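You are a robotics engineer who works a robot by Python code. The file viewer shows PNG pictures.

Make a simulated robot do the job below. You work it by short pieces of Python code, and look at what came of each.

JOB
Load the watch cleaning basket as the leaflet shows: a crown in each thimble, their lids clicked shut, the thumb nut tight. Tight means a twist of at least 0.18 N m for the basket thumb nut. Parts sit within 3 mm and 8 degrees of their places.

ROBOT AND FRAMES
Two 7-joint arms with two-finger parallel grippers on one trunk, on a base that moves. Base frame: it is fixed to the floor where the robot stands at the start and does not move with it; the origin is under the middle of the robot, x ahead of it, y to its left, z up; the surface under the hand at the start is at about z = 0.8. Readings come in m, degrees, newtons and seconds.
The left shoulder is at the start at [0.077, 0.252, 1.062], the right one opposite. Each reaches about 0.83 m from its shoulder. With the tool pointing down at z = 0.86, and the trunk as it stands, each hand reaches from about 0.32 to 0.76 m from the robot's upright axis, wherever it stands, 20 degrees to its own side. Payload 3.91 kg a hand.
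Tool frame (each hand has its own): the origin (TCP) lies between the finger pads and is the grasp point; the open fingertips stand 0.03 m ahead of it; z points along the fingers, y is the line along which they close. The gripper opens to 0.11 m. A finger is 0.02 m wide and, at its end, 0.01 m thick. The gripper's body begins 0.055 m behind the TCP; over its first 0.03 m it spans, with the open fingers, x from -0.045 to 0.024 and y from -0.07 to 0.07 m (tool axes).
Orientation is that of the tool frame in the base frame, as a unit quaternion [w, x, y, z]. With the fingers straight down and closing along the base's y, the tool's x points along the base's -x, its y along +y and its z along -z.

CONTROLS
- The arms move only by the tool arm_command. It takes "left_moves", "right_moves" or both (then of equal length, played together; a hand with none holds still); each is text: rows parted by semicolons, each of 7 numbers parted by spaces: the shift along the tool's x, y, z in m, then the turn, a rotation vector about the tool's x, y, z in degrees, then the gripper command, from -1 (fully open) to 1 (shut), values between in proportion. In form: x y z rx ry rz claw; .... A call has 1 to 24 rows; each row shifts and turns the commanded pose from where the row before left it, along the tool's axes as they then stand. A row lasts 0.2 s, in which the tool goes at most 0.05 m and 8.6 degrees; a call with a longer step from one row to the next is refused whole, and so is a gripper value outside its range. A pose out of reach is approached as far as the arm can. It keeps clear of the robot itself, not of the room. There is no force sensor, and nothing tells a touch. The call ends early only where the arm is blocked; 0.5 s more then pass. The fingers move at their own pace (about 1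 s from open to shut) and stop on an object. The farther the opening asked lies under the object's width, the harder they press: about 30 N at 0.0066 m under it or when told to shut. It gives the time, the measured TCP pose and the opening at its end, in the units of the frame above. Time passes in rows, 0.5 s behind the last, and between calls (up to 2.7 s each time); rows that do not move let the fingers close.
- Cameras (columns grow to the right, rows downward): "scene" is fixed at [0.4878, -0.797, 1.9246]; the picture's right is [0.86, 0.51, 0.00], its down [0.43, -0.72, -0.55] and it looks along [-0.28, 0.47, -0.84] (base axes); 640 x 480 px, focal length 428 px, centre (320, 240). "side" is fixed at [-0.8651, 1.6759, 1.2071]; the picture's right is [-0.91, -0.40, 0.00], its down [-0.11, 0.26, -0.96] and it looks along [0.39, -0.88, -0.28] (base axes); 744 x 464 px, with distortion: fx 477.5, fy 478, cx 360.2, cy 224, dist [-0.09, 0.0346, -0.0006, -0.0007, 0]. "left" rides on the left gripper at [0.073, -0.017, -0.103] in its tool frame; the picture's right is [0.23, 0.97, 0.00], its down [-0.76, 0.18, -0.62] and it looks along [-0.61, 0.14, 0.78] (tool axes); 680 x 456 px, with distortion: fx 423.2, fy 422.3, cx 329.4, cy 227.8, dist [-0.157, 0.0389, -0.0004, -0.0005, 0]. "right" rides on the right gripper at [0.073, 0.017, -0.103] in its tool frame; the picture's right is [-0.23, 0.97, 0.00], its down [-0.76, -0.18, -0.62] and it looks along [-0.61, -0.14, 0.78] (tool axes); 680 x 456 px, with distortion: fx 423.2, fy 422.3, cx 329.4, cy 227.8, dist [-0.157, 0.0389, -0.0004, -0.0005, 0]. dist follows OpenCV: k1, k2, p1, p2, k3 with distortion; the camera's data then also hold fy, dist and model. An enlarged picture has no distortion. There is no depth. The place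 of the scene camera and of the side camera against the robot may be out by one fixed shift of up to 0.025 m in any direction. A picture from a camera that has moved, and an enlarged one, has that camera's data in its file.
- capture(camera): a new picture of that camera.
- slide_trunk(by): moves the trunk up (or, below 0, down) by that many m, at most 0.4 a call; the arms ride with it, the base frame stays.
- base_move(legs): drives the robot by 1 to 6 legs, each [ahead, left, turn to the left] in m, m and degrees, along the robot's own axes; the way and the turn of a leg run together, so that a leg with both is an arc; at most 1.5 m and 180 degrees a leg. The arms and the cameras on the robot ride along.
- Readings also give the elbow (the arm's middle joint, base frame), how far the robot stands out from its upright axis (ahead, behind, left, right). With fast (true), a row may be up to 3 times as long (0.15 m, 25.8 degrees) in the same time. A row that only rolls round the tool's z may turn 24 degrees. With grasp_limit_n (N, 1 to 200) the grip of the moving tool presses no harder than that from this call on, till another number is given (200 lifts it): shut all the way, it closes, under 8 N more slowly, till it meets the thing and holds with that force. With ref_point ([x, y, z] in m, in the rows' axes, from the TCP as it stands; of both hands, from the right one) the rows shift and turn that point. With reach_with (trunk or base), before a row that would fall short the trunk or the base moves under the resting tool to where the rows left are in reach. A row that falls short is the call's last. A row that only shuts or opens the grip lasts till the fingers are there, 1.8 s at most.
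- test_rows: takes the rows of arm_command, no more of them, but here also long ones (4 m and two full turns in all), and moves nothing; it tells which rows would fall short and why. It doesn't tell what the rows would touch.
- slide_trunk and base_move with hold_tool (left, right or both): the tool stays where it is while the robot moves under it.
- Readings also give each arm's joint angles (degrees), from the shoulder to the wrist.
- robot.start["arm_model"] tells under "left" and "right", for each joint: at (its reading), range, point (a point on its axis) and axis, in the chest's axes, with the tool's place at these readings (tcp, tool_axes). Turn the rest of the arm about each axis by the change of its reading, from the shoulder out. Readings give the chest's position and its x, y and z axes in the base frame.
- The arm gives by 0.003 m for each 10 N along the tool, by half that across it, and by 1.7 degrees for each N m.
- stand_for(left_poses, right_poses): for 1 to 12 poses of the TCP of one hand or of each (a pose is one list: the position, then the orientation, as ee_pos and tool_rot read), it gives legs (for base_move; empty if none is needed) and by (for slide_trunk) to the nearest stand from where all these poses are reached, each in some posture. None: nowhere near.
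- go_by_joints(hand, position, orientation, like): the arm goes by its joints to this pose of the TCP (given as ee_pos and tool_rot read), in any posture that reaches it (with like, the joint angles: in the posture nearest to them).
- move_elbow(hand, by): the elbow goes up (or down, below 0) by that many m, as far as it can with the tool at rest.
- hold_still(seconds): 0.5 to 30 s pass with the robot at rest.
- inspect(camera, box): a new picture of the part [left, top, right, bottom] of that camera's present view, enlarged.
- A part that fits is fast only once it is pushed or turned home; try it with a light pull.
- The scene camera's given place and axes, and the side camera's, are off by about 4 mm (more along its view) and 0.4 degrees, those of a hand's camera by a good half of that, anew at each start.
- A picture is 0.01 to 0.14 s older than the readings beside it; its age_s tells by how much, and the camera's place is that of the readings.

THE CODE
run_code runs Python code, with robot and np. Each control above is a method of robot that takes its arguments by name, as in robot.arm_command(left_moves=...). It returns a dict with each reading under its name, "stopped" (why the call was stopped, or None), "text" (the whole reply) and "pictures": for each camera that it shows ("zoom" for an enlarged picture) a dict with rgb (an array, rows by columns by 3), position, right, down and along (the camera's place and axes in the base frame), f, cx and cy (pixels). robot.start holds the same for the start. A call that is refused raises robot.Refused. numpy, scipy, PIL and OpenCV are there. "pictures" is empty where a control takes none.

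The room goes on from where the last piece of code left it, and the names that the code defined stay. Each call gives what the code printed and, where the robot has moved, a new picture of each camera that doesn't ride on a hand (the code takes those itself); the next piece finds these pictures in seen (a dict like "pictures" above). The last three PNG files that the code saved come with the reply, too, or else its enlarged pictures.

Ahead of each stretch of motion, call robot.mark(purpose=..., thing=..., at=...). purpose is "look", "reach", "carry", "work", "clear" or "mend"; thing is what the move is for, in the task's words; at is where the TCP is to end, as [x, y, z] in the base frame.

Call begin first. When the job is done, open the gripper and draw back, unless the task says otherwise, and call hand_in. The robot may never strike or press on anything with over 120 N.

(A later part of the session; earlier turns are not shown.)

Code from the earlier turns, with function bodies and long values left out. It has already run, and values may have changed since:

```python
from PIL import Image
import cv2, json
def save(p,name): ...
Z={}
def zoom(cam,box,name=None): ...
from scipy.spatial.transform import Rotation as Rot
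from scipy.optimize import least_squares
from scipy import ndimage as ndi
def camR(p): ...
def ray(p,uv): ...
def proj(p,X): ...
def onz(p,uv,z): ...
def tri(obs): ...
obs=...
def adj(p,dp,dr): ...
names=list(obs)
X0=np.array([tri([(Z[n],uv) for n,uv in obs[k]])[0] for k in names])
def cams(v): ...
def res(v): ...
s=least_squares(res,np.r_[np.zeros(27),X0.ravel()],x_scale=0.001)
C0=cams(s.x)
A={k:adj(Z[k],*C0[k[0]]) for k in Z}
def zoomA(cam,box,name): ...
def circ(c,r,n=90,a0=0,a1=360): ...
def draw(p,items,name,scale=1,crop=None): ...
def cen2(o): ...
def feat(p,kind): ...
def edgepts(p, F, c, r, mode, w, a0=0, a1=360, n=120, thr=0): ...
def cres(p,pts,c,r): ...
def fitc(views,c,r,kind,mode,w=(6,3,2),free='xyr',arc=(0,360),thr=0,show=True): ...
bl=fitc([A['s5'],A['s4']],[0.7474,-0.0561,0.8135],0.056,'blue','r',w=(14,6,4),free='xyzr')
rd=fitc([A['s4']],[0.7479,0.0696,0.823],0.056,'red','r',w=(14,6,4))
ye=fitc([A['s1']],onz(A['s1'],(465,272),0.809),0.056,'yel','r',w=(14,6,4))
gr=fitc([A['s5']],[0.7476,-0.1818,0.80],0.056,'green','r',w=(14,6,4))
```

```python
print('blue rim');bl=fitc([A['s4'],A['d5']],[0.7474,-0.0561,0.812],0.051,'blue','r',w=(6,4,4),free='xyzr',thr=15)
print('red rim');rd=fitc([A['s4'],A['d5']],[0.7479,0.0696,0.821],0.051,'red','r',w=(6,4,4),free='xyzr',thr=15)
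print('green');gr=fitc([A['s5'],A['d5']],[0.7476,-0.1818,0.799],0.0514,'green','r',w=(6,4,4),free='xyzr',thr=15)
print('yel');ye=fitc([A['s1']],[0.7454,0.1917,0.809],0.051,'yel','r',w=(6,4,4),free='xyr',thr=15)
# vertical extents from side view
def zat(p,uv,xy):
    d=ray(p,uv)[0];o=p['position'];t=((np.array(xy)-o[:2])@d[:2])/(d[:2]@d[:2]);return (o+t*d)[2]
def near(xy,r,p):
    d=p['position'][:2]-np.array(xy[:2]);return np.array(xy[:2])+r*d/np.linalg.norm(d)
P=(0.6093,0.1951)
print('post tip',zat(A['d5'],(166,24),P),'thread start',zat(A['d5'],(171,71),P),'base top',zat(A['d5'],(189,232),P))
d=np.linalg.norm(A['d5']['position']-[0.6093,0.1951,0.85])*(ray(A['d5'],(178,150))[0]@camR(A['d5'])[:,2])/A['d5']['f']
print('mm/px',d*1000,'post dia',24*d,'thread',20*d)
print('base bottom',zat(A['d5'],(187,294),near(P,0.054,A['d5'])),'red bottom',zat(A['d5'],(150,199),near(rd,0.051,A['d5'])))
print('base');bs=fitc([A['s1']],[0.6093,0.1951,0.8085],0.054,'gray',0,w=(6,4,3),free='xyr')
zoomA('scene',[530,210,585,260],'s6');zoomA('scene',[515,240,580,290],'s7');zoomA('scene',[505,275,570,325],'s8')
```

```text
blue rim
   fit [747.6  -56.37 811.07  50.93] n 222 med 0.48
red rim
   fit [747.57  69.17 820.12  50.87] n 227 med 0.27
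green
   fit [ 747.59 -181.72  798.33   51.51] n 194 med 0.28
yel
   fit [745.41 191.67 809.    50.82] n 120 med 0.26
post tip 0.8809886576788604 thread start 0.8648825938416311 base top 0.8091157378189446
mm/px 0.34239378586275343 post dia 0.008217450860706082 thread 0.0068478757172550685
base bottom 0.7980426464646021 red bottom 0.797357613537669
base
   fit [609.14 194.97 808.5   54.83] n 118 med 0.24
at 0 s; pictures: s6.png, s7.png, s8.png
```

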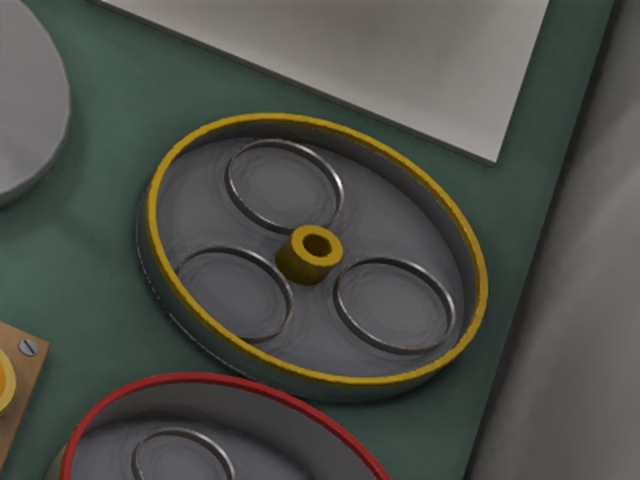

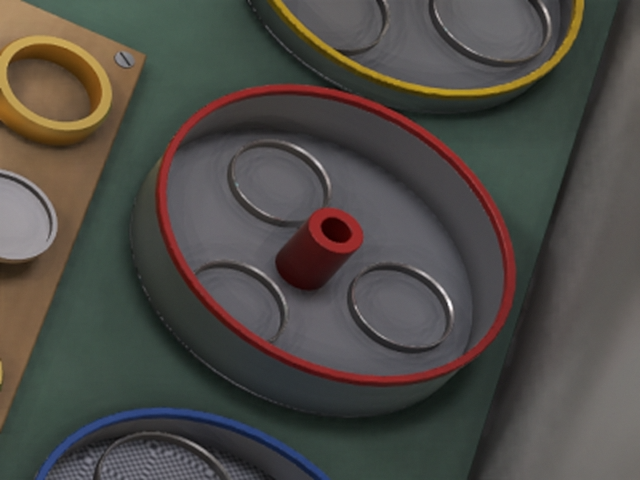

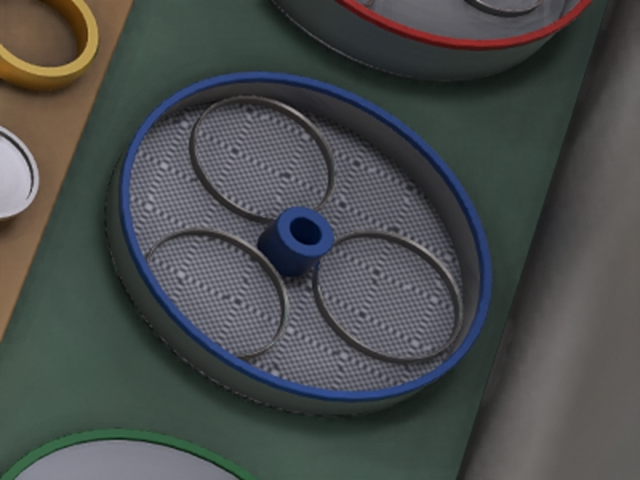

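```python
zoomA('side',[155,170,185,192],'d6')
print('yel');ye=fitc([A['s6'],A['d6']],[0.7454,0.1917,0.808],0.051,'yel','r',w=(8,6,5),free='xyzr',thr=30)
items={'s6':[],'s7':[],'s8':[]}
def seat(n,uvs,z,c):
    X=onz(A[n],uvs,z)
    s=least_squares(lambda v:np.hypot(X[:,0]-v[0],X[:,1]-v[1])-v[2],[*X[:,:2].mean(0),0.015]).x
    d=s[:2]-c[:2];print(n,np.round(s*1000,1),'rad %.1f ang %.1f'%(1000*np.hypot(*d),np.degrees(np.arctan2(d[1],d[0]))))
    items[n].append(circ([s[0],s[1],z],s[2]));return s
z=0.8005
seat('s6',[(228,177),(275,141),(342,195),(290,232),(322,157),(245,213)],z,ye)
seat('s6',[(336,292),(385,259),(453,315),(405,351),(432,273),(355,332)],z,ye)
seat('s6',[(180,265),(225,246),(292,303),(270,262),(270,336)],z,ye)
seat('s7',[(230,172),(272,142),(329,190),(290,223),(310,155),(245,206)],z,rd)
seat('s7',[(350,296),(392,264),(452,315),(412,350),(432,278),(365,331)],z,rd)
seat('s7',[(200,268),(230,261),(286,308),(265,272),(273,340)],z,rd)
seat('s8',[(191,145),(250,97),(334,175),(270,221),(305,120),(212,195)],z,bl)
seat('s8',[(315,280),(375,233),(461,312),(402,361),(432,255),(338,333)],z,bl)
seat('s8',[(150,255),(202,230),(287,308),(258,252),(255,355)],z,bl)
for n,c,k in (('s6',ye,'yel'),('s7',rd,'red'),('s8',bl,'blue')):
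    zt=c[2]+0.0012
    print(n,'hub');h=fitc([A[n]],[c[0],c[1],zt],0.0075,k,-1,w=(5,3),free='xyr',arc=(30,130))
    h2=fitc([A[n]],[c[0],c[1],zt],0.004,'gray',1,w=(5,3),free='xyr')
    items[n]+=[circ(h2,h2[3],24),circ(h2,0.0075,24)]
for n,o in zip(items,'abc'): draw(A[n],items[n],o,2)
```

```text
yel
   fit [745.56 192.38 808.18  50.79] n 141 med 0.45
s6 [733.3 219.2  18.5] rad 29.5 ang 114.5
s6 [775.2 191.1  18.3] rad 29.7 ang -2.6
s6 [730.  169.8  17.9] rad 27.4 ang -124.7
s7 [733.5  94.8  15.1] rad 29.2 ang 118.9
s7 [777.2  69.5  15.3] rad 29.7 ang 0.6
s7 [734.   45.7  14.6] rad 27.1 ang -119.9
s8 [733.2 -30.9  20.8] rad 29.3 ang 119.4
s8 [777.3 -56.1  20.7] rad 29.7 ang 0.5
s8 [733.9 -80.8  20.3] rad 28.0 ang -119.4
s6 hub
   fit [745.91 193.44 809.38   7.85] n 120 med 0.05
   fit [745.85 193.18 809.38   4.42] n 120 med 0.22
s7 hub
   fit [747.98  69.57 821.32   7.99] n 120 med 0.00
   fit [748.05  69.75 821.32   4.41] n 120 med 0.22
s8 hub
   fit [747.96 -55.77 812.27   7.99] n 120 med 0.12
   fit [747.99 -55.63 812.27   4.45] n 120 med 0.19
at 0 s; pictures: a.png, b.png, c.png
```

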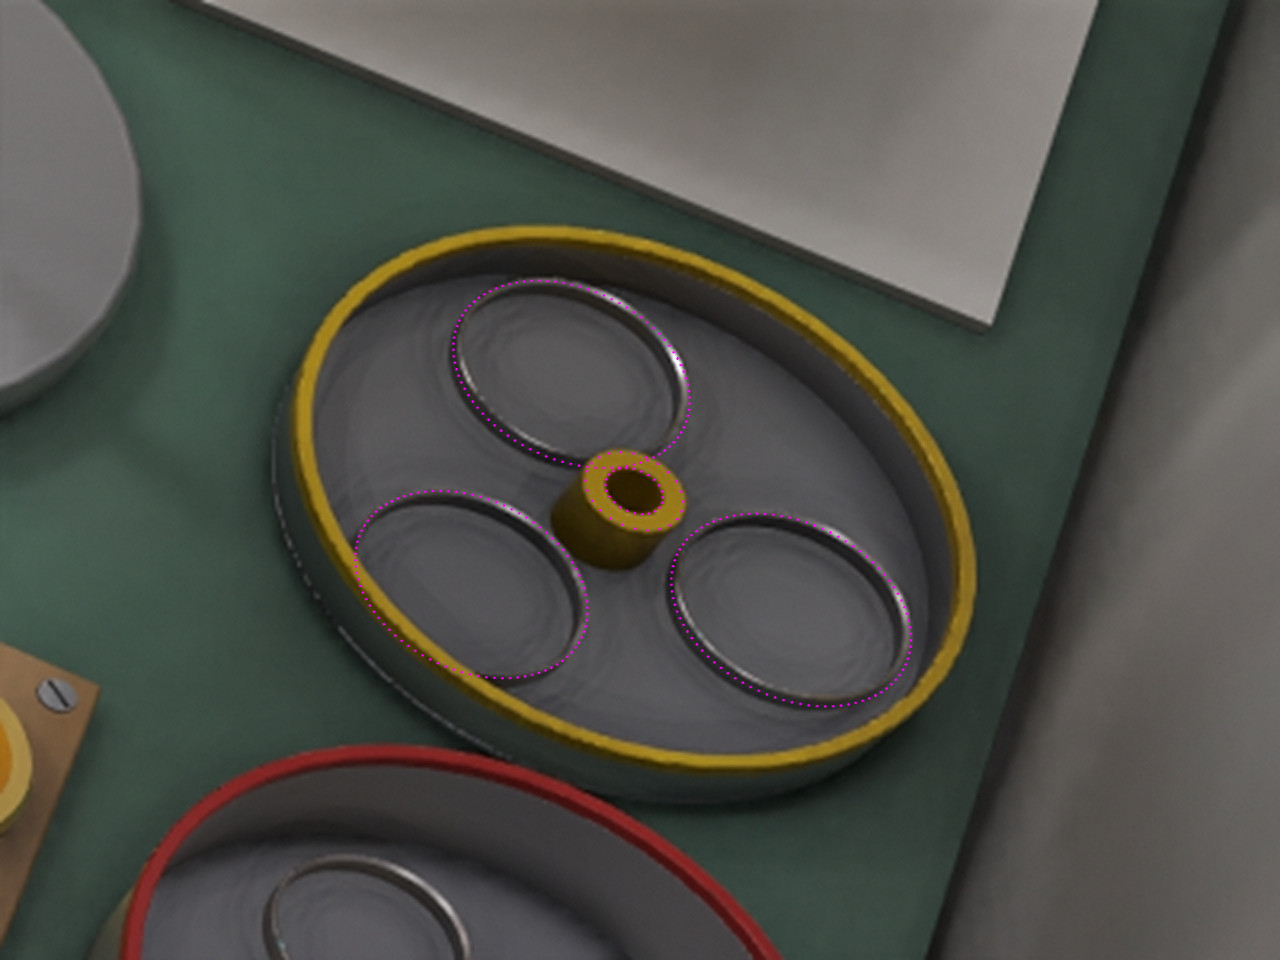

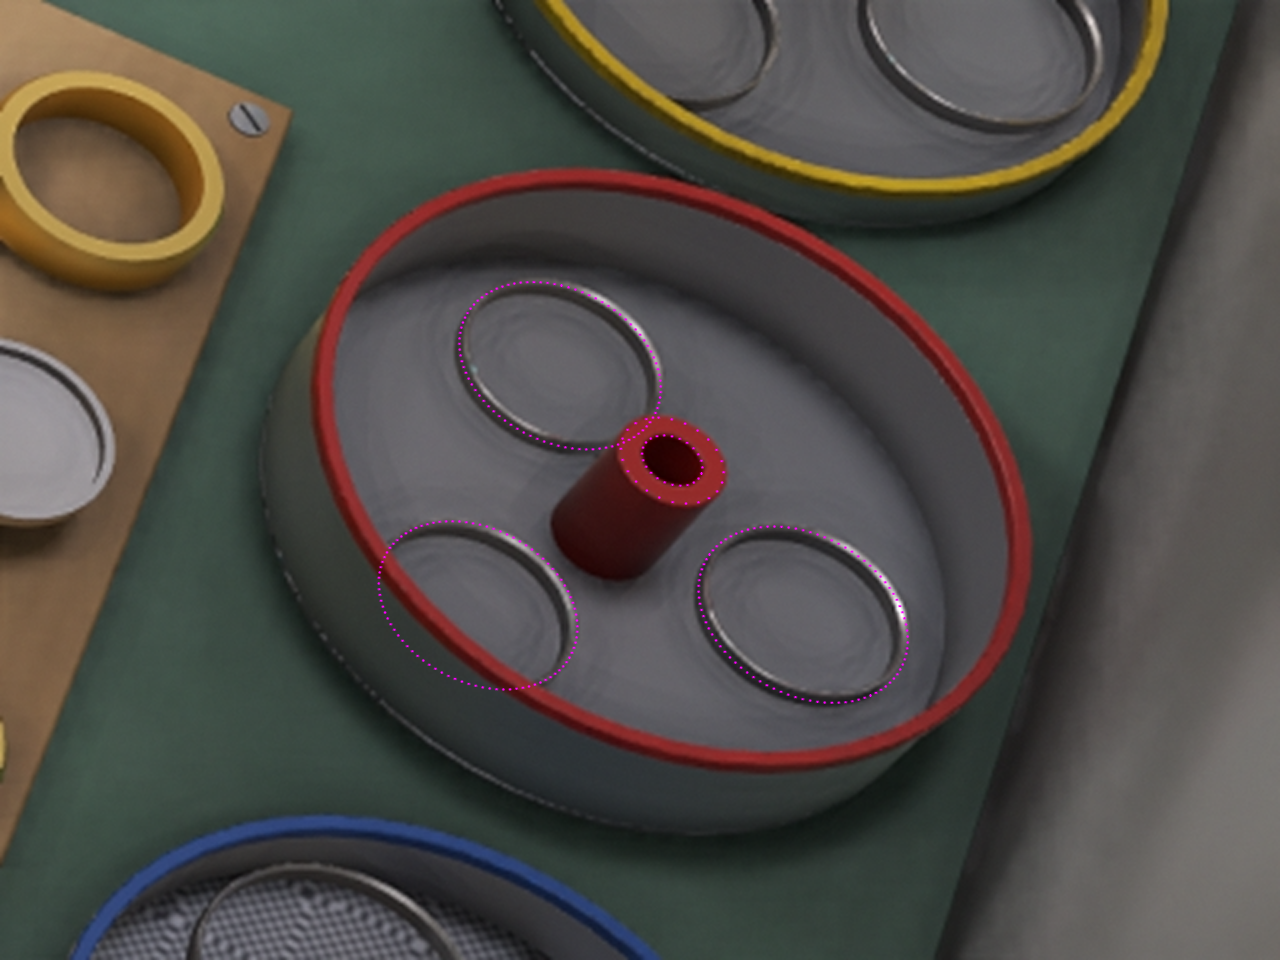

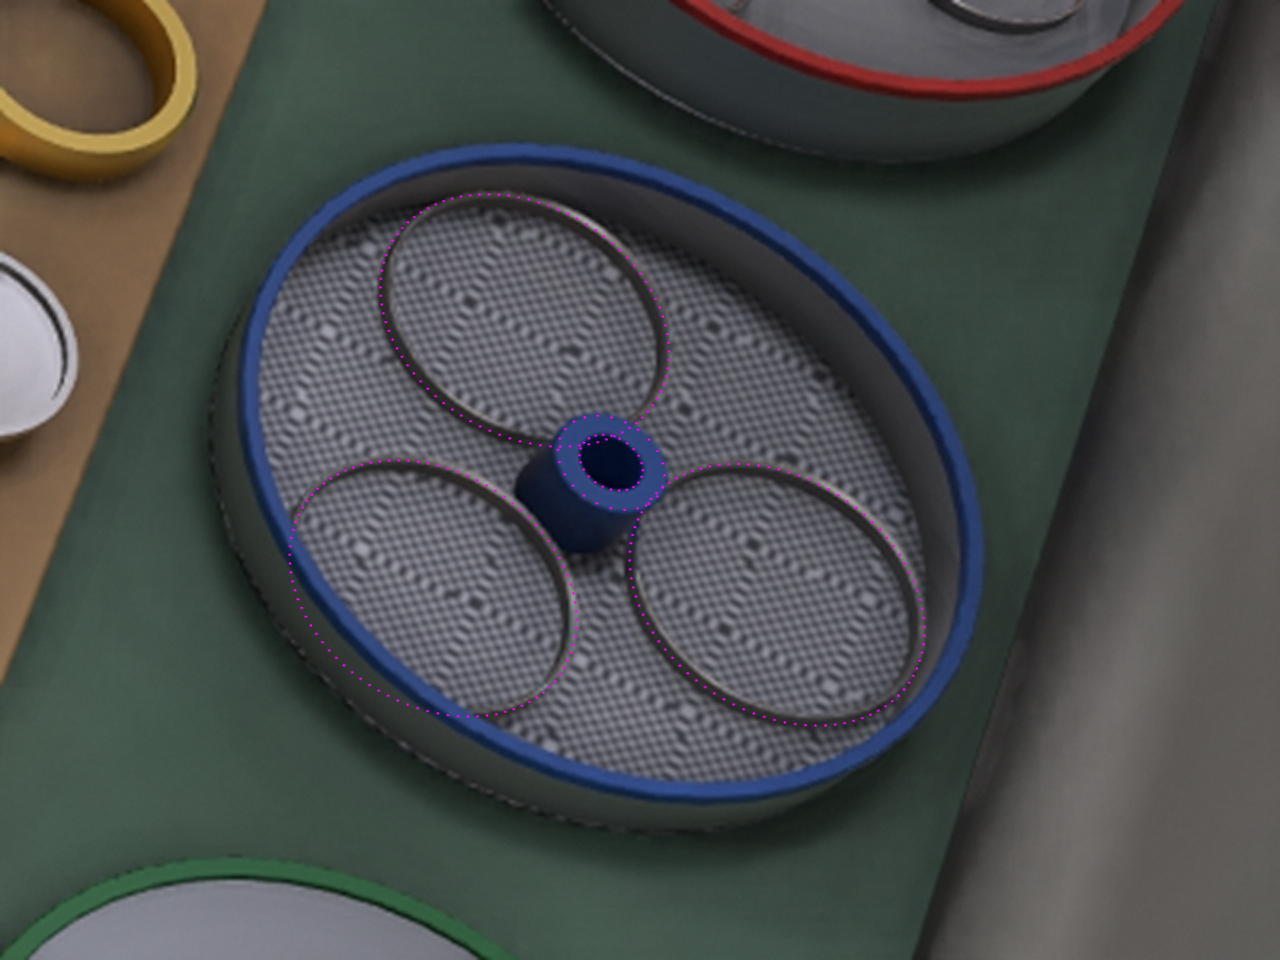

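```python
zoomA('right',[365,185,445,245],'r3');zoomA('right',[365,225,470,280],'r4');zoomA('scene',[455,240,515,300],'s9')
```

```text
at 0 s; pictures: r3.png, r4.png, s9.png
```

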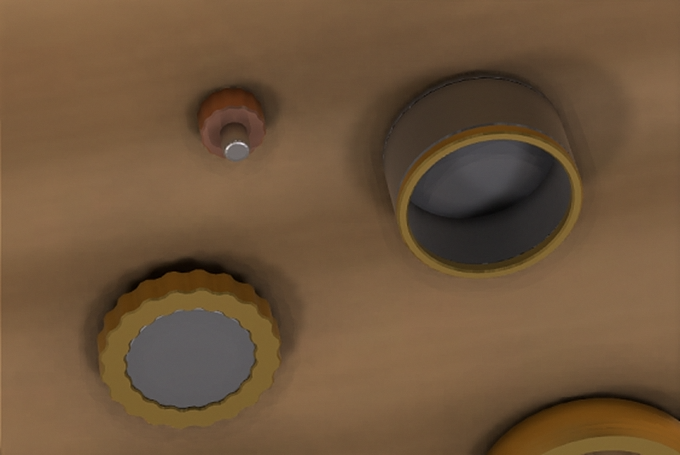

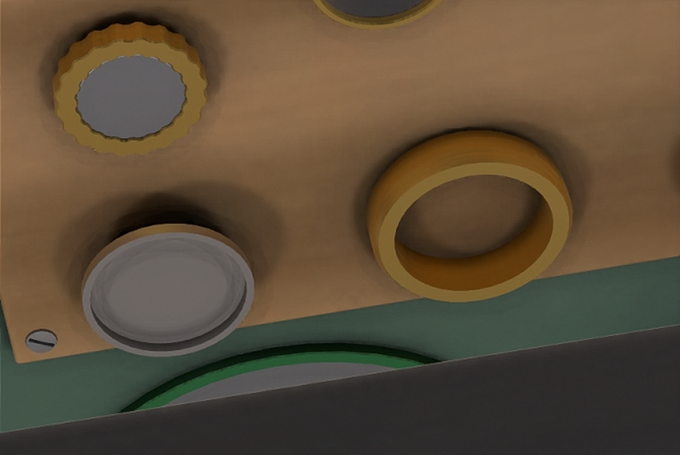

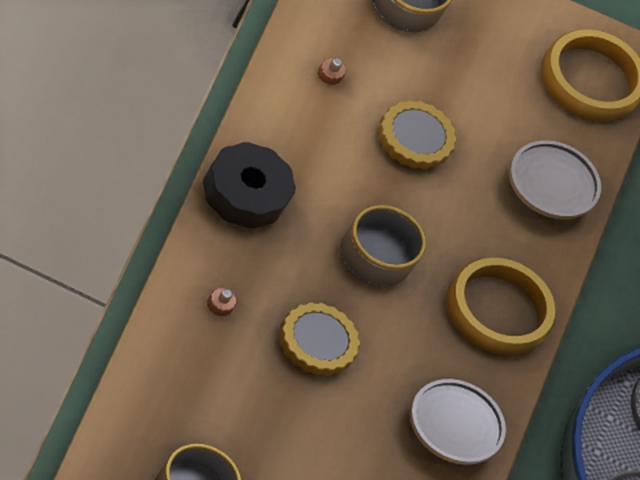

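```python
def ptsfit(p,uvs,z):
    X=onz(p,uvs,z)
    s=least_squares(lambda v:np.hypot(X[:,0]-v[0],X[:,1]-v[1])-v[2],[*X[:,:2].mean(0),0.015]).x
    return np.r_[s[:2],z,s[2]]
print('thimble outer',ptsfit(A['r3'],[(398,210),(500,132),(582,190),(480,277)],0.8163)*1000)
print('thimble inner',ptsfit(A['r3'],[(408,210),(500,140),(572,190),(480,267)],0.8163)*1000)
print('lid outer',ptsfit(A['r3'],[(100,362),(195,291),(280,352),(185,427)],0.8091)*1000)
print('crown',ptsfit(A['r3'],[(200,130),(232,106),(265,128),(235,158)],0.8068)*1000)
print('ring top outer',ptsfit(A['r4'],[(378,245),(485,163),(569,222),(465,301)],0.8103)*1000, 'max',ptsfit(A['r4'],[(368,225),(480,140),(573,205)],0.8063)*1000)
print('ring inner',ptsfit(A['r4'],[(394,243),(485,175),(554,222),(465,290)],0.8103)*1000)
print('dish',ptsfit(A['r4'],[(82,300),(175,232),(254,290),(165,356)],0.813)*1000)
print('nut',ptsfit(A['s9'],[(210,165),(247,142),(295,185),(262,211),(222,197)],0.8158)*1000)
parts={}
for k,n,uv,z in [('ring1','s9',(597,70),.8103),('ring2','s9',(503,301),.8103),('ring3','s3',(308.5,185),.8103),
  ('dish1','s9',(555.5,179),.813),('dish2','s9',(458.5,420),.813),('dish3','s3',(277,268),.813),
  ('th1','s2',(345.5,138),.8163),('th2','s9',(389,237),.8163),('th3','s3',(181,135),.8163),
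  ('lid1','s9',(419,131),.8091),('lid2','s9',(321.5,335),.8091),('lid3','s3',(192,230),.8091),
  ('cr1','s9',(336,62),.8112),('cr2','s9',(226,293),.8112),('cr3','s3',(132.5,177.5),.8112),('nut','s9',(253,177),.8158)]:
    parts[k]=onz(A[n],uv,z);print(k,parts[k])
p=A['d4']
print('nut: top',zat(p,(175,150),parts['nut'][:2]),'body bottom',zat(p,(176,192),near(parts['nut'],0.015,p)),'boss bottom',zat(p,(178,197),near(parts['nut'],0.009,p)))
print('dish: rim',zat(p,(279,58),parts['dish3'][:2]),'rim low',zat(p,(279,72),near(parts['dish3'],0.0155,p)),'stand bottom',zat(p,(280,94),near(parts['dish3'],0.009,p)))
print('crown: tip',zat(p,(459,85),parts['cr3'][:2]),'body top',zat(p,(459,100),parts['cr3'][:2]),'bottom',zat(p,(460,115),near(parts['cr3'],0.0045,p)))
p=A['d3']
print('lid top',zat(p,(315,156),parts['lid1'][:2]),'lid low',zat(p,(318,181),near(parts['lid1'],0.0125,p)))
# leaflet
sc=adj(robot.start['pictures']['scene'],*C0['s']); sd=adj(robot.start['pictures']['side'],*C0['d'])
zoomA('scene',[500,70,640,210],'s10');zoomA('side',[30,110,180,215],'d7');zoomA('side',[120,140,190,200],'d8')
```

```text
thimble outer [ 591.0914 -153.8385  816.3      12.8878]
thimble inner [ 590.8583 -153.8012  816.3      11.3786]
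lid outer [ 615.6049 -199.6187  809.1      13.3765]
crown [ 577.0285 -187.5925  806.8       4.635 ]
ring top outer [ 661.3599 -142.2995  810.3      17.409 ] max [ 660.9015 -142.0258  806.3      18.9139]
ring inner [ 661.3832 -142.1895  810.3      14.5394]
dish [ 661.5874 -199.6877  813.       16.0778]
nut [564.1047 -28.514  815.8     15.0834]
ring1 [0.6605 0.0862 0.8103]
ring2 [ 0.6601 -0.0281  0.8103]
ring3 [ 0.6603 -0.1426  0.8103]
dish1 [0.6608 0.0296 0.813 ]
dish2 [ 0.6607 -0.0844  0.813 ]
dish3 [ 0.6607 -0.1986  0.813 ]
th1 [0.5897 0.0846 0.8163]
th2 [ 0.6155 -0.0278  0.8163]
th3 [ 0.5903 -0.1531  0.8163]
lid1 [0.6115 0.0268 0.8091]
lid2 [ 0.6084 -0.0741  0.8091]
lid3 [ 0.6152 -0.1989  0.8091]
cr1 [0.5747 0.0387 0.8112]
cr2 [ 0.5729 -0.0767  0.8112]
cr3 [ 0.5769 -0.1875  0.8112]
nut [ 0.5645 -0.0285  0.8158]
nut: top 0.8158052952512002 body bottom 0.8052542068681586 boss bottom 0.8026133768090478
dish: rim 0.8130410782095421 rim low 0.8107487826515231 stand bottom 0.8022625129705954
crown: tip 0.8112195616295411 body top 0.8062159085848717 bottom 0.8019380138858028
lid top 0.8086864149018467 lid low 0.8031123859942366
at 0 s; pictures: s10.png, d7.png, d8.png
```

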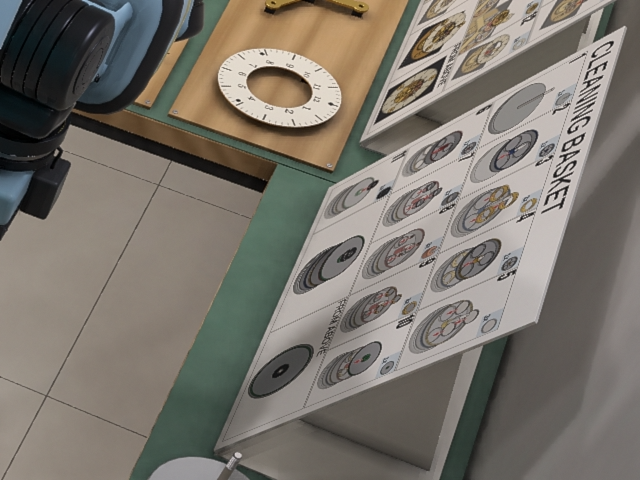

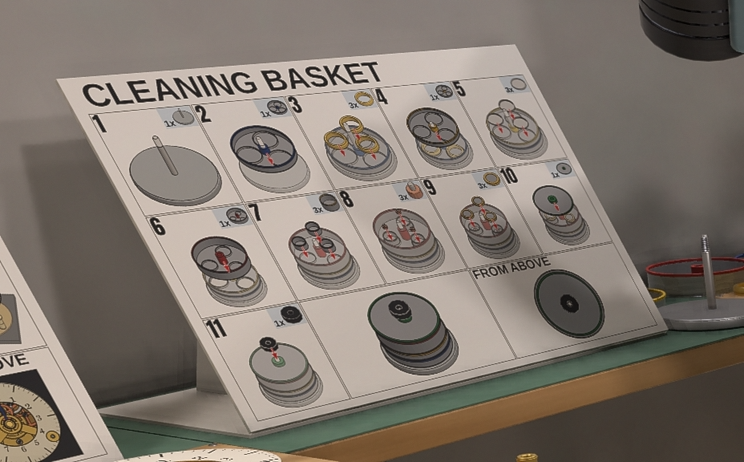

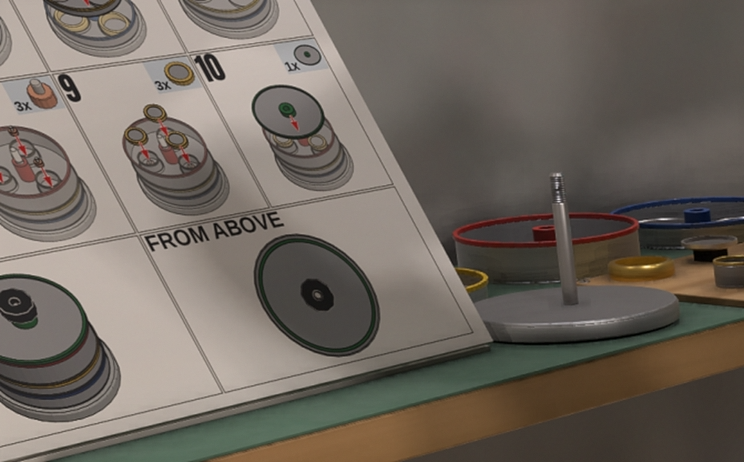

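```python
print('leaflet top right',tri([(A['s10'],(538,321)),(A['d7'],(515,44))]))
print('leaflet top left',tri([(A['s10'],(626,26)),(A['d7'],(56,78))]))
print('leaflet bot right',tri([(A['s10'],(217,447)),(A['d7'],(668,330))]))
print('foot corner',onz(A['s6'],(496,162),0.802))
print('bench back',onz(A['s4'],[(490,0),(340,478)],0.7975),'front',onz(A['s2'],[(292,0),(67,479)],0.7975))
print('right end',onz(A['s3'],[(20,240),(480,479)],0.7975))
def Rdown(yaw=0,tilt=0):
    # yaw about base z (ccw from above); tilt>0: fingers lean ahead (toward tool -x)
    R0=np.array([[-1,0,0],[0,1,0],[0,0,-1.]])
    return Rot.from_euler('z',yaw,degrees=True).as_matrix()@Rot.from_euler('y',-tilt,degrees=True).as_matrix()@R0
def quat(R):
    q=Rot.from_matrix(R).as_quat();return [float(x) for x in (q[3],q[0],q[1],q[2])]
def Rq(q): return Rot.from_quat([q[1],q[2],q[3],q[0]]).as_matrix()
def pose(p,R): return [float(x) for x in p]+quat(R)
Lp=[pose([0.7476,y,0.832],Rdown()) for y in (-0.056,0.069,0.193)]+[pose([0.609,0.195,0.92],Rdown()),pose([0.575,-0.19,0.832],Rdown())]
print(robot.stand_for(left_poses=Lp)['text'])
print(robot.stand_for(left_poses=Lp+[pose([0.7476,-0.18,0.832],Rdown())])['text'])
print(robot.stand_for(left_poses=Lp[1:4],right_poses=[pose([0.7476,-0.18,0.832],Rdown()),pose([0.609,0.195,0.92],Rdown())])['text'])
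```

```text
leaflet top right (array([0.749 , 0.2648, 1.063 ]), array([0.0017, 0.0017]))
leaflet top left (array([0.7484, 0.6852, 1.0625]), array([0.0007, 0.0007]))
leaflet bot right (array([0.5969, 0.2681, 0.8033]), array([0.0024, 0.0024]))
foot corner [0.7898 0.2628 0.802 ]
bench back [[ 0.8095  0.2424  0.7975]
 [ 0.8103 -0.0829  0.7975]] front [[ 0.5388  0.1712  0.7975]
 [ 0.5391 -0.1565  0.7975]]
right end [[ 0.5389 -0.2453  0.7975]
 [ 0.7883 -0.2467  0.7975]]
legs: [[0.075, 0.0, 0.0], [0.0, 0.0, -30.0]]
by: -0.1
legs: [[0.075, 0.0, 0.0], [0.0, 0.0, -60.0]]
by: 0.0
legs: [[0.3, 0.075, 0.0]]
by: 0.1
at 0 s; pictures: scene, side
```

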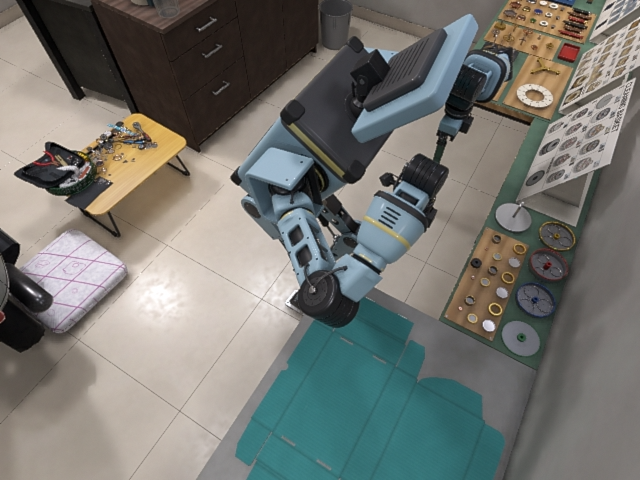

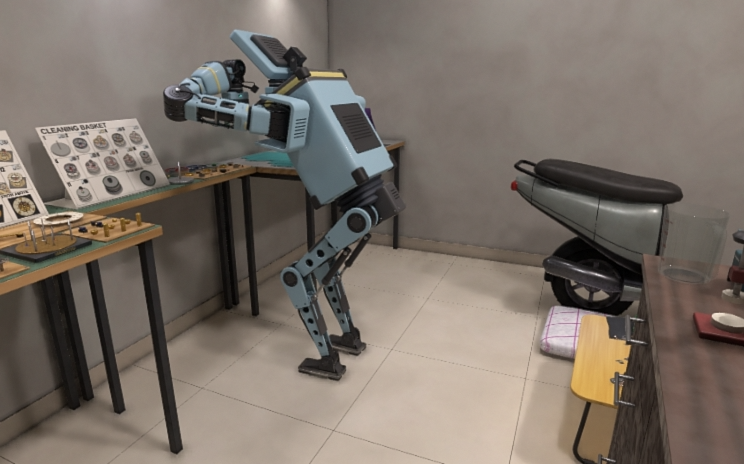

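```python
zoomA('scene',[400,70,520,190],'g1');zoomA('scene',[350,130,470,260],'g2');zoomA('side',[155,45,275,135],'g3')
L0=adj(robot.capture(camera='left')['pictures']['left'],*C0['l']); R0=adj(robot.capture(camera='right')['pictures']['right'],*C0['r'])
print('skirting foot',onz(L0,[(230,105),(430,150)],0.0))
print('grey table',onz(sc,[(200,478),(305,322),(380,292),(440,320),(535,370),(506,478)],0.7975))
```

```text
skirting foot [[ 0.7892 -0.0702  0.    ]
 [ 0.7952  0.5478  0.    ]]
grey table [[ 0.2176 -0.8802  0.7975]
 [ 0.2246 -0.4389  0.7975]
 [ 0.3614 -0.2517  0.7975]
 [ 0.5416 -0.2437  0.7975]
 [ 0.8046 -0.247   0.7975]
 [ 0.8155 -0.5246  0.7975]]
at 0 s; pictures: g1.png, g2.png, g3.png
```

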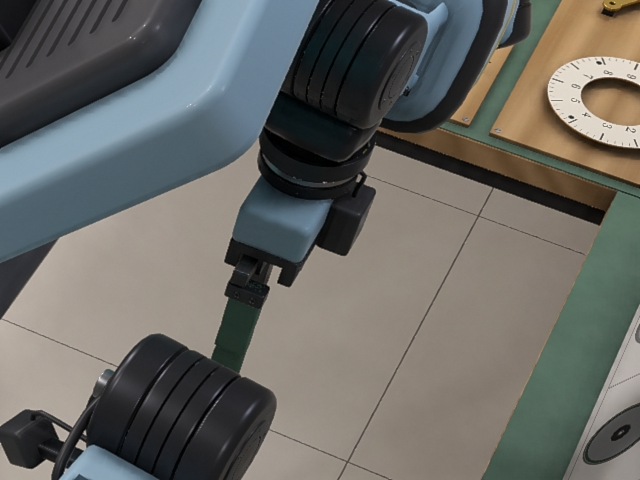

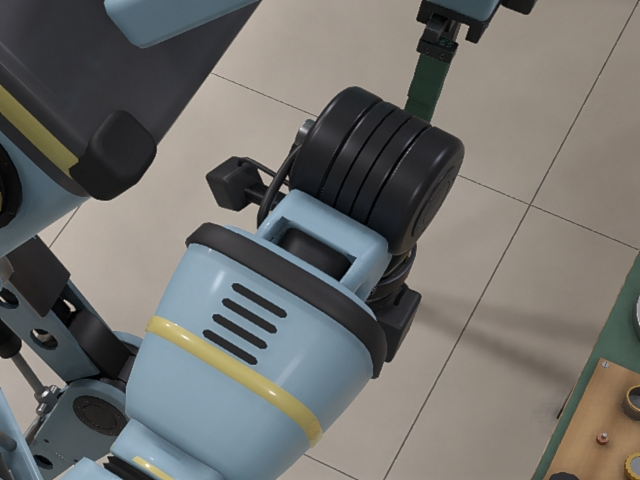

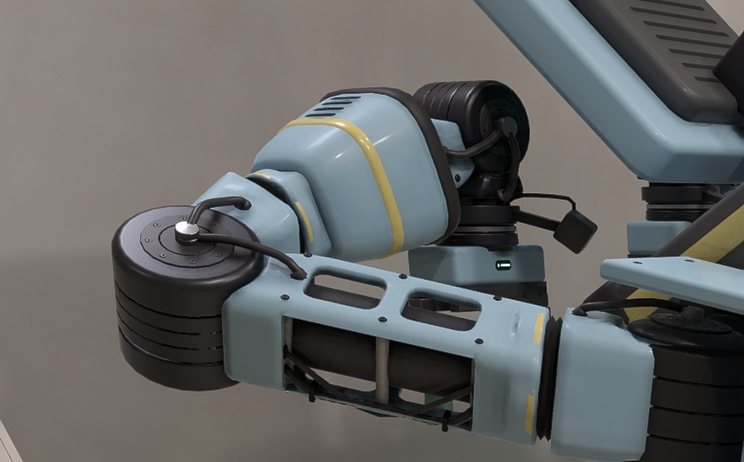

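```python
S=robot.start
pL=np.array(S['left_ee_pos']);RL=Rq(S['left_tool_rot']);pR=np.array(S['right_ee_pos']);RR=Rq(S['right_tool_rot'])
def boxpts(lo,hi,n=25):
    out=[]
    for ax in range(3):
        o=[a for a in range(3) if a!=ax]
        for a in (lo,hi):
            for b in (lo,hi):
                P=np.zeros((n,3));P[:,ax]=np.linspace(lo[ax],hi[ax],n);P[:,o[0]]=a[o[0]];P[:,o[1]]=b[o[1]];out.append(P)
    return np.vstack(out)
def T2W(X,p,R): return np.atleast_2d(X)@R.T+p
it=[]
for p,R in ((pL,RL),(pR,RR)):
    it+=[(T2W(boxpts((-.024,-.07,-.085),(.024,.07,-.055)),p,R),(255,0,255)),(T2W(boxpts((-.01,-.065,-.03),(.01,-.055,.03)),p,R),(255,255,0)),(T2W(boxpts((-.01,.055,-.03),(.01,.065,.03)),p,R),(255,255,0)),
     (T2W(boxpts((-.06,-.025,-.125),(-.024,.025,-.075)),p,R),(0,255,0)),(T2W(circ((0,0,-.19),0.06),p,R),(255,0,0))]
draw(A['g1'],it,'a',2);draw(A['g3'],it,'b',2)
def fk(hand,q,cp=None,cR=None):
    m=S['arm_model'][hand]; cp=np.array(S['chest position']) if cp is None else cp; cR=np.array(S['chest axes']).T if cR is None else cR
    R=np.eye(3);t=np.zeros(3);pts=[]
    for i in range(7):
        pt=np.array(m['point'][i]);ax=np.array(m['axis'][i]);ax=ax/np.linalg.norm(ax)
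        pts.append(cp+cR@(R@pt+t))
        Ri=Rot.from_rotvec(ax*np.radians(q[i]-m['at'][i])).as_matrix()
        t=R@(pt-Ri@pt)+t;R=R@Ri
    return cp+cR@(R@np.array(m['tcp'])+t), cR@R@np.array(m['tool_axes']).T, np.array(pts)
print(fk('left',S['left_joint angles']));print(S['chest axes'])
```

```text
(array([0.3427, 0.1286, 1.0601]), array([[-1.    , -0.0016, -0.0009],
       [-0.0016,  1.    , -0.0017],
       [ 0.0009, -0.0017, -1.    ]]), array([[0.0771, 0.1819, 1.0628],
       [0.0771, 0.2519, 1.0628],
       [0.1587, 0.3071, 1.0789],
       [0.3611, 0.4137, 1.1323],
       [0.3736, 0.323 , 1.179 ],
       [0.3429, 0.1289, 1.2501],
       [0.3428, 0.1288, 1.1951]]))
[[0.8457, 0.0, -0.5337], [0.0, 1.0, 0.0], [0.5337, 0.0, 0.8457]]
at 0 s; pictures: a.png, b.png
```

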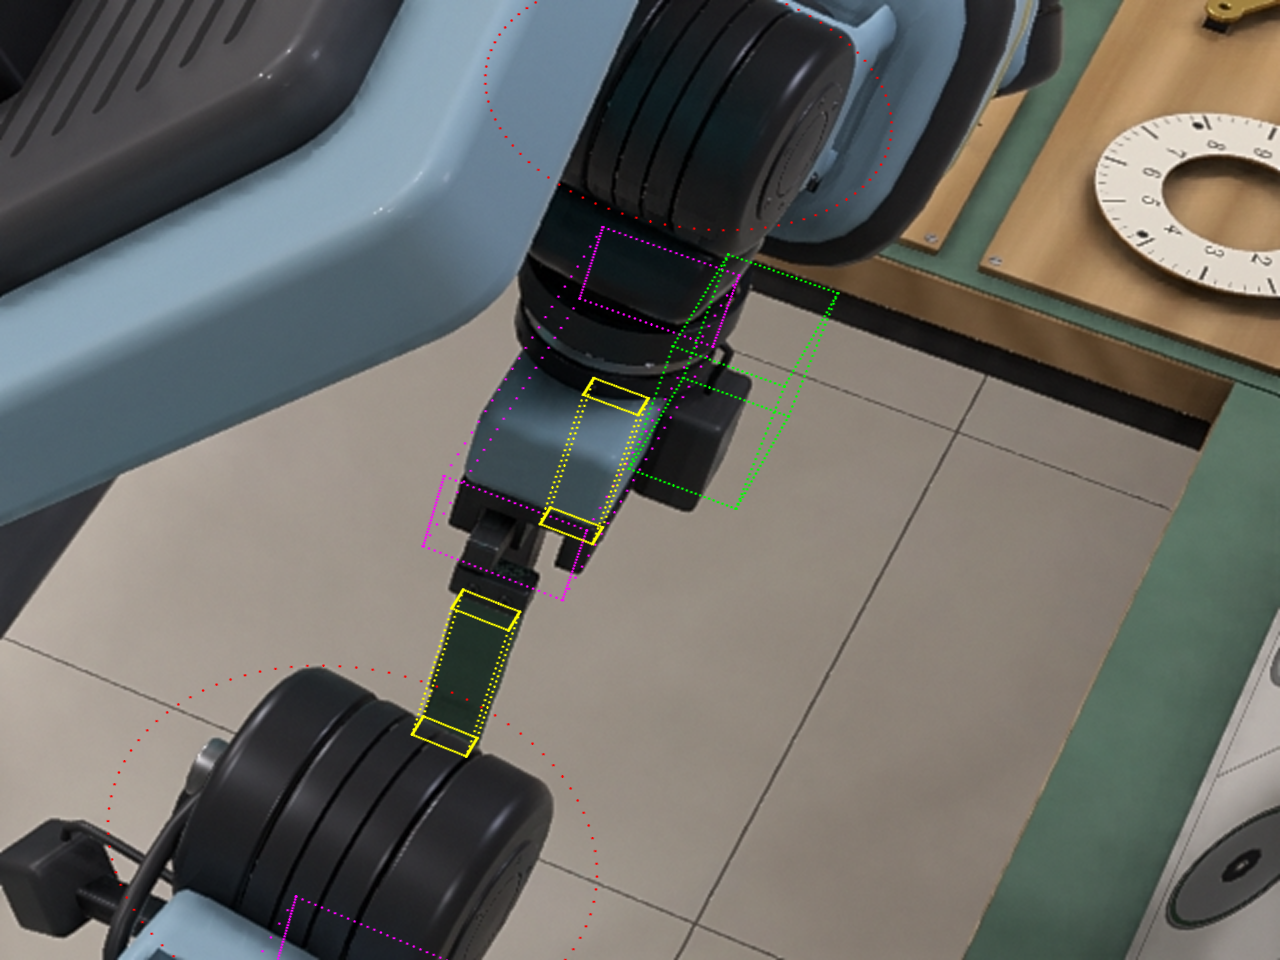

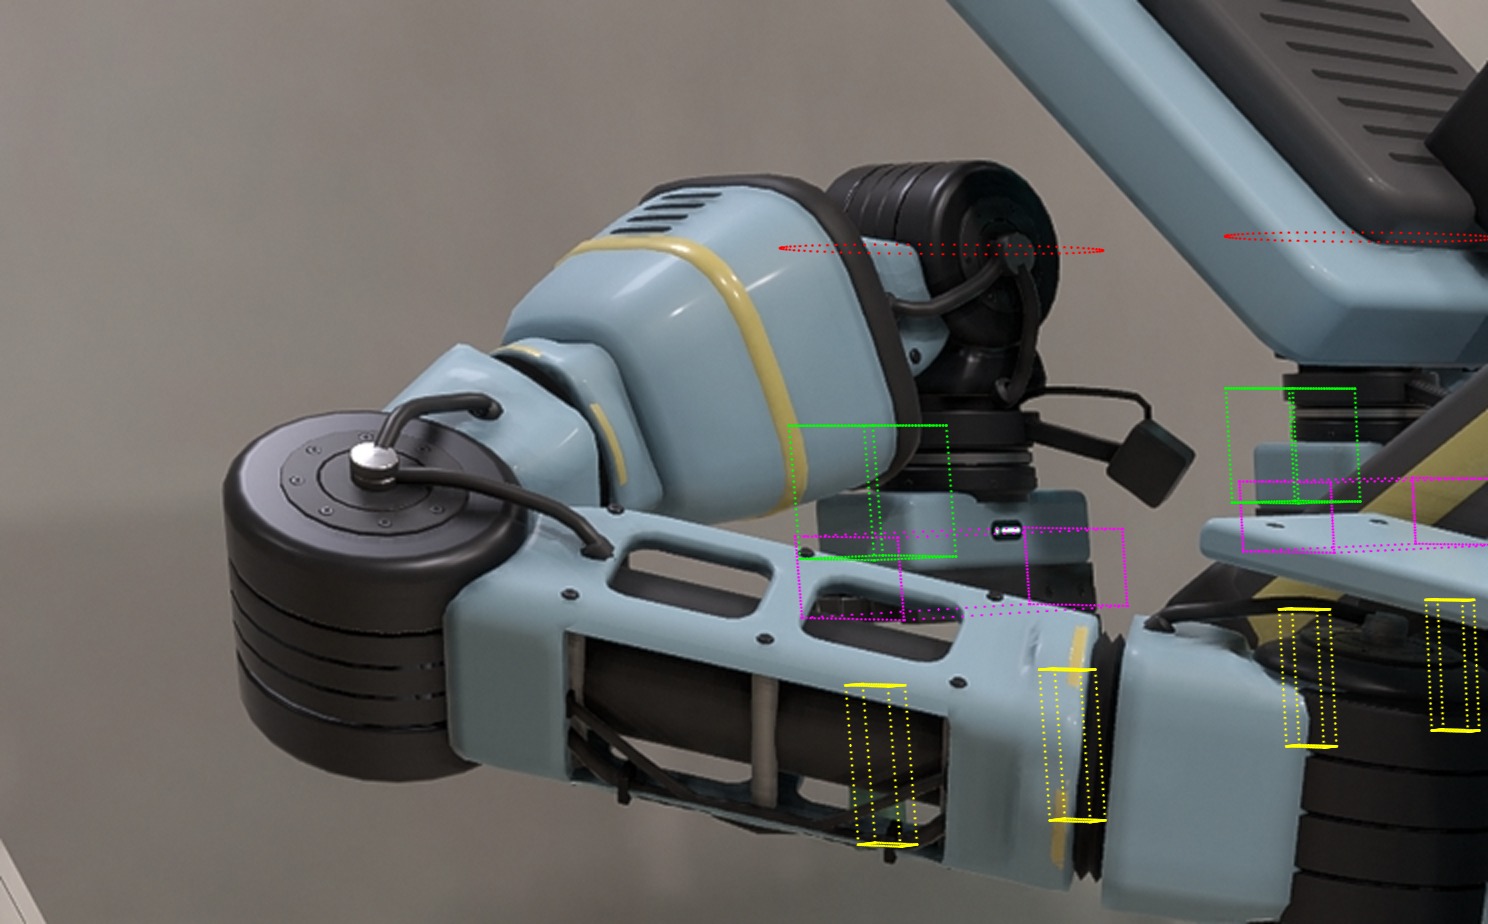

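```python
zoomA('right',[70,150,230,300],'f1');zoomA('right',[460,80,640,250],'f2')
it=[(T2W(boxpts((-.01,-.065,-.03),(.01,-.055,.03),40),pR,RR),(255,255,0)),(T2W(boxpts((-.01,.055,-.03),(.01,.065,.03),40),pR,RR),(255,255,0))]
draw(A['f1'],it,'a',2);draw(A['f2'],it,'b',2)
print(pR,RR); print((Z['f1']['position']-pR)@RR, camR(Z['f1']).T@RR)
print((Z['l1']['position']-pL)@RL, camR(Z['l1']).T@RL)
```

```text
[ 0.3763 -0.2101  1.0754] [[-1.  0.  0.]
 [ 0.  1.  0.]
 [ 0.  0. -1.]]
[ 0.0717  0.016  -0.1037] [[-0.2272  0.9739  0.0008]
 [-0.7621 -0.1773 -0.6227]
 [-0.6063 -0.1421  0.7824]]
[ 0.0733 -0.0172 -0.1028] [[ 0.2275  0.9738  0.0009]
 [-0.7612  0.1784 -0.6235]
 [-0.6073  0.1412  0.7818]]
at 0 s; pictures: f2.png, a.png, b.png
```

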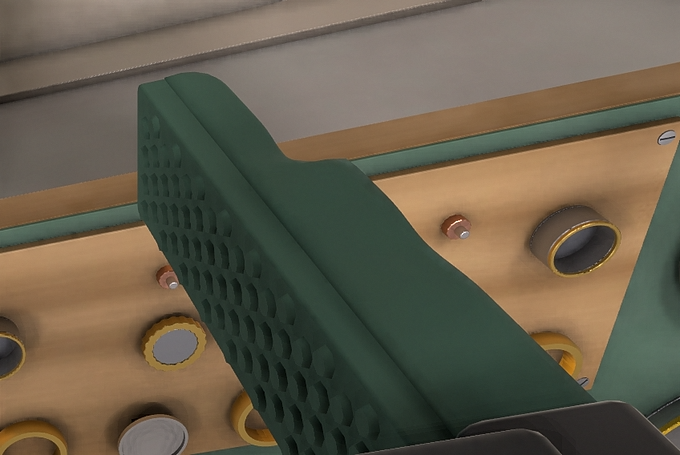

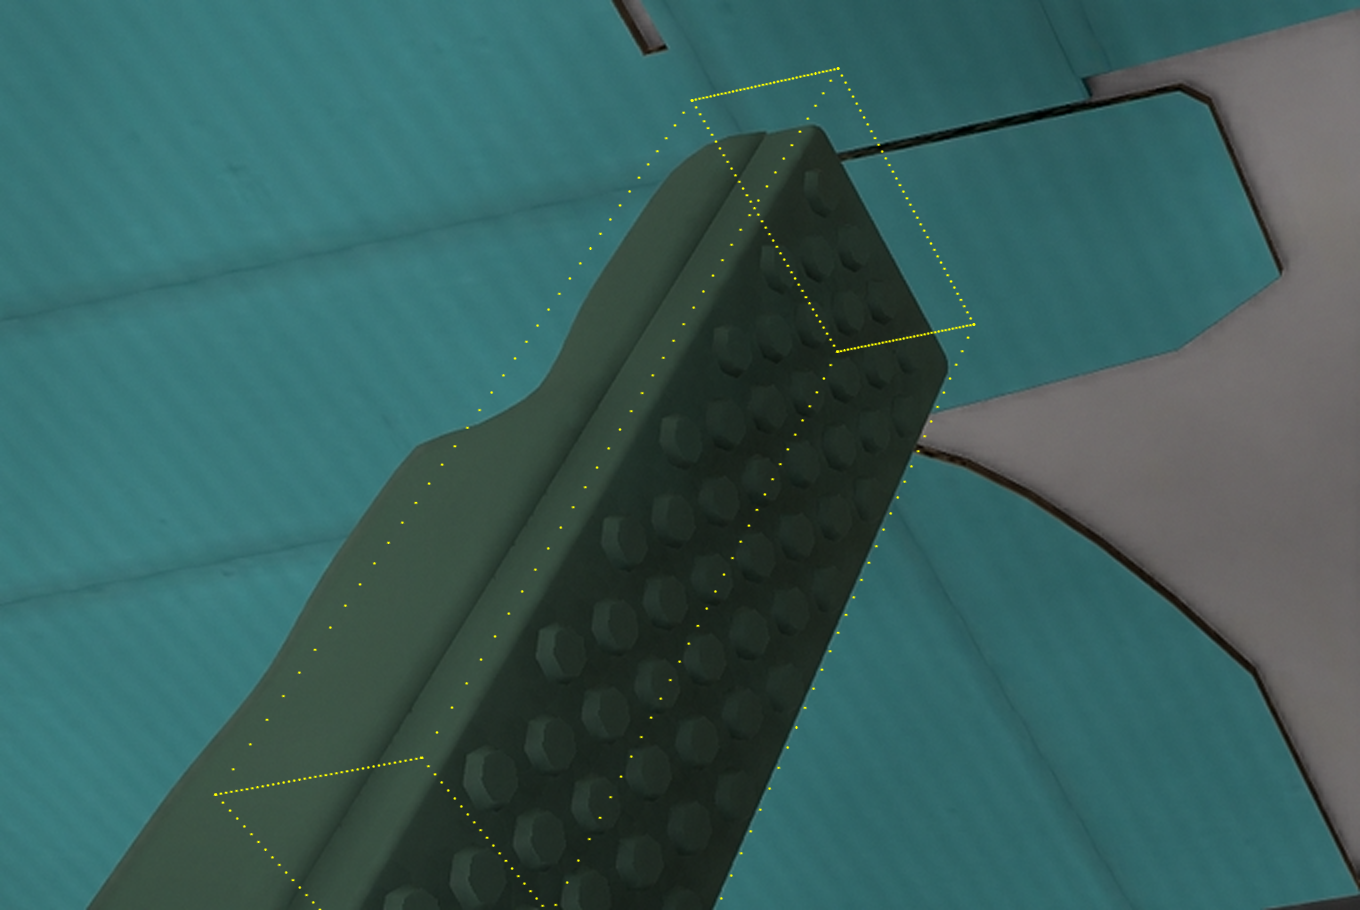

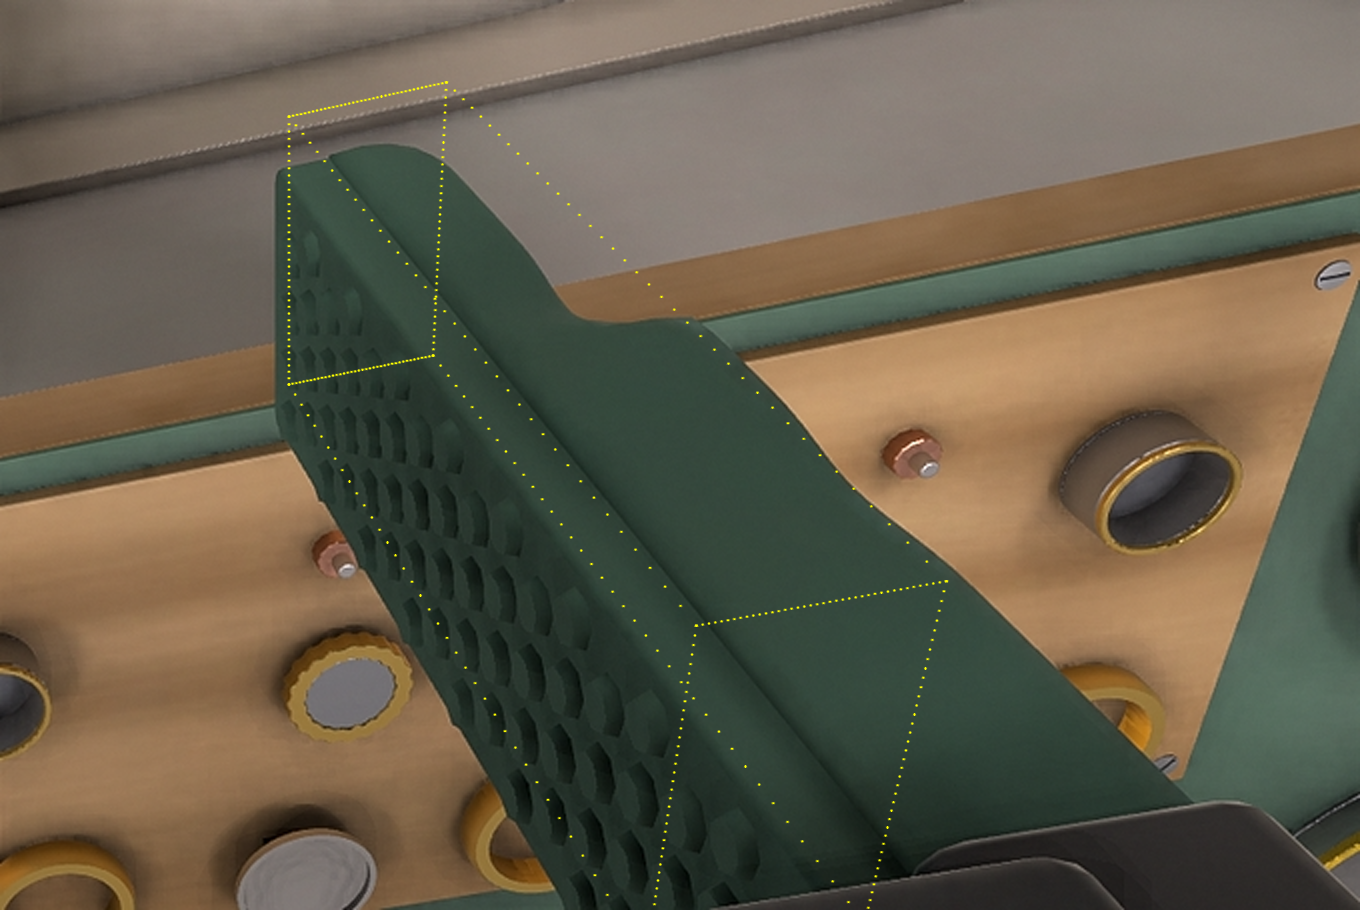

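```python
def incam(p,t,R):
    q=dict(p);q['position']=np.array(t,float);q['right'],q['down'],q['along']=np.array(R).T;return q
Rc_nom=RR.T@camR(Z['f1']); tc_nom=np.array([0.073,0.017,-0.103])
def lineres(p,uvs,P0,P1):
    a,b=proj(p,[P0,P1]);t=(b-a)/np.linalg.norm(b-a);d=np.array(uvs,float)-a;return d[:,0]*t[1]-d[:,1]*t[0]
h=0.055
def fres(v):
    t=np.r_[v[0],v[1],tc_nom[2]];R=Rot.from_rotvec(v[2:5]).as_matrix()@Rc_nom;zt,w=v[5],v[6]
    p1=incam(Z['f1'],t,R);p2=incam(Z['f2'],t,R);c=lambda u:(np.array(u,float)+0.5)/2-0.5
    r=[lineres(p1,c([(825,135),(885,247),(945,358)]),(-w,-h,zt),(w,-h,zt)),
       lineres(p1,c([(944,385),(820,665),(716,905)]),(-w,-h,zt),(-w,-h,-.03)),
       lineres(p1,c([(805,145),(590,510),(365,900)]),(w,-h,zt),(w,-h,-.03)),
       lineres(p2,c([(276,180),(276,300),(276,420)]),(-w,h,zt),(w,h,zt)),
       lineres(p2,c([(283,440),(400,630),(565,905)]),(-w,h,zt),(-w,h,-.03)),
       lineres(p2,c([(290,195),(560,530),(800,840)]),(w,h,zt),(w,h,-.03))/3]
    return np.r_[np.concatenate(r)/1.5,v[2:5]/np.radians(0.2)]
s=least_squares(fres,[.073,.017,0,0,0,.03,.01],x_scale=1e-3);print(s.x[[0,1,5,6]]*1000,np.degrees(s.x[2:5]),np.round(s.fun,1))
```

```text
[70.8171 18.1551 27.3771  9.6349] [-0.2093 -0.0779 -0.1428] [-0.2 -0.   0.   0.  -0.5 -0.2 -0.4 -0.4  1.1 -0.2 -0.1 -0.1 -0.7 -0.1 -0.4 -0.5  0.9  1.4 -1.  -0.4 -0.7]
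at 0 s; pictures: none, as the robot has not moved
```

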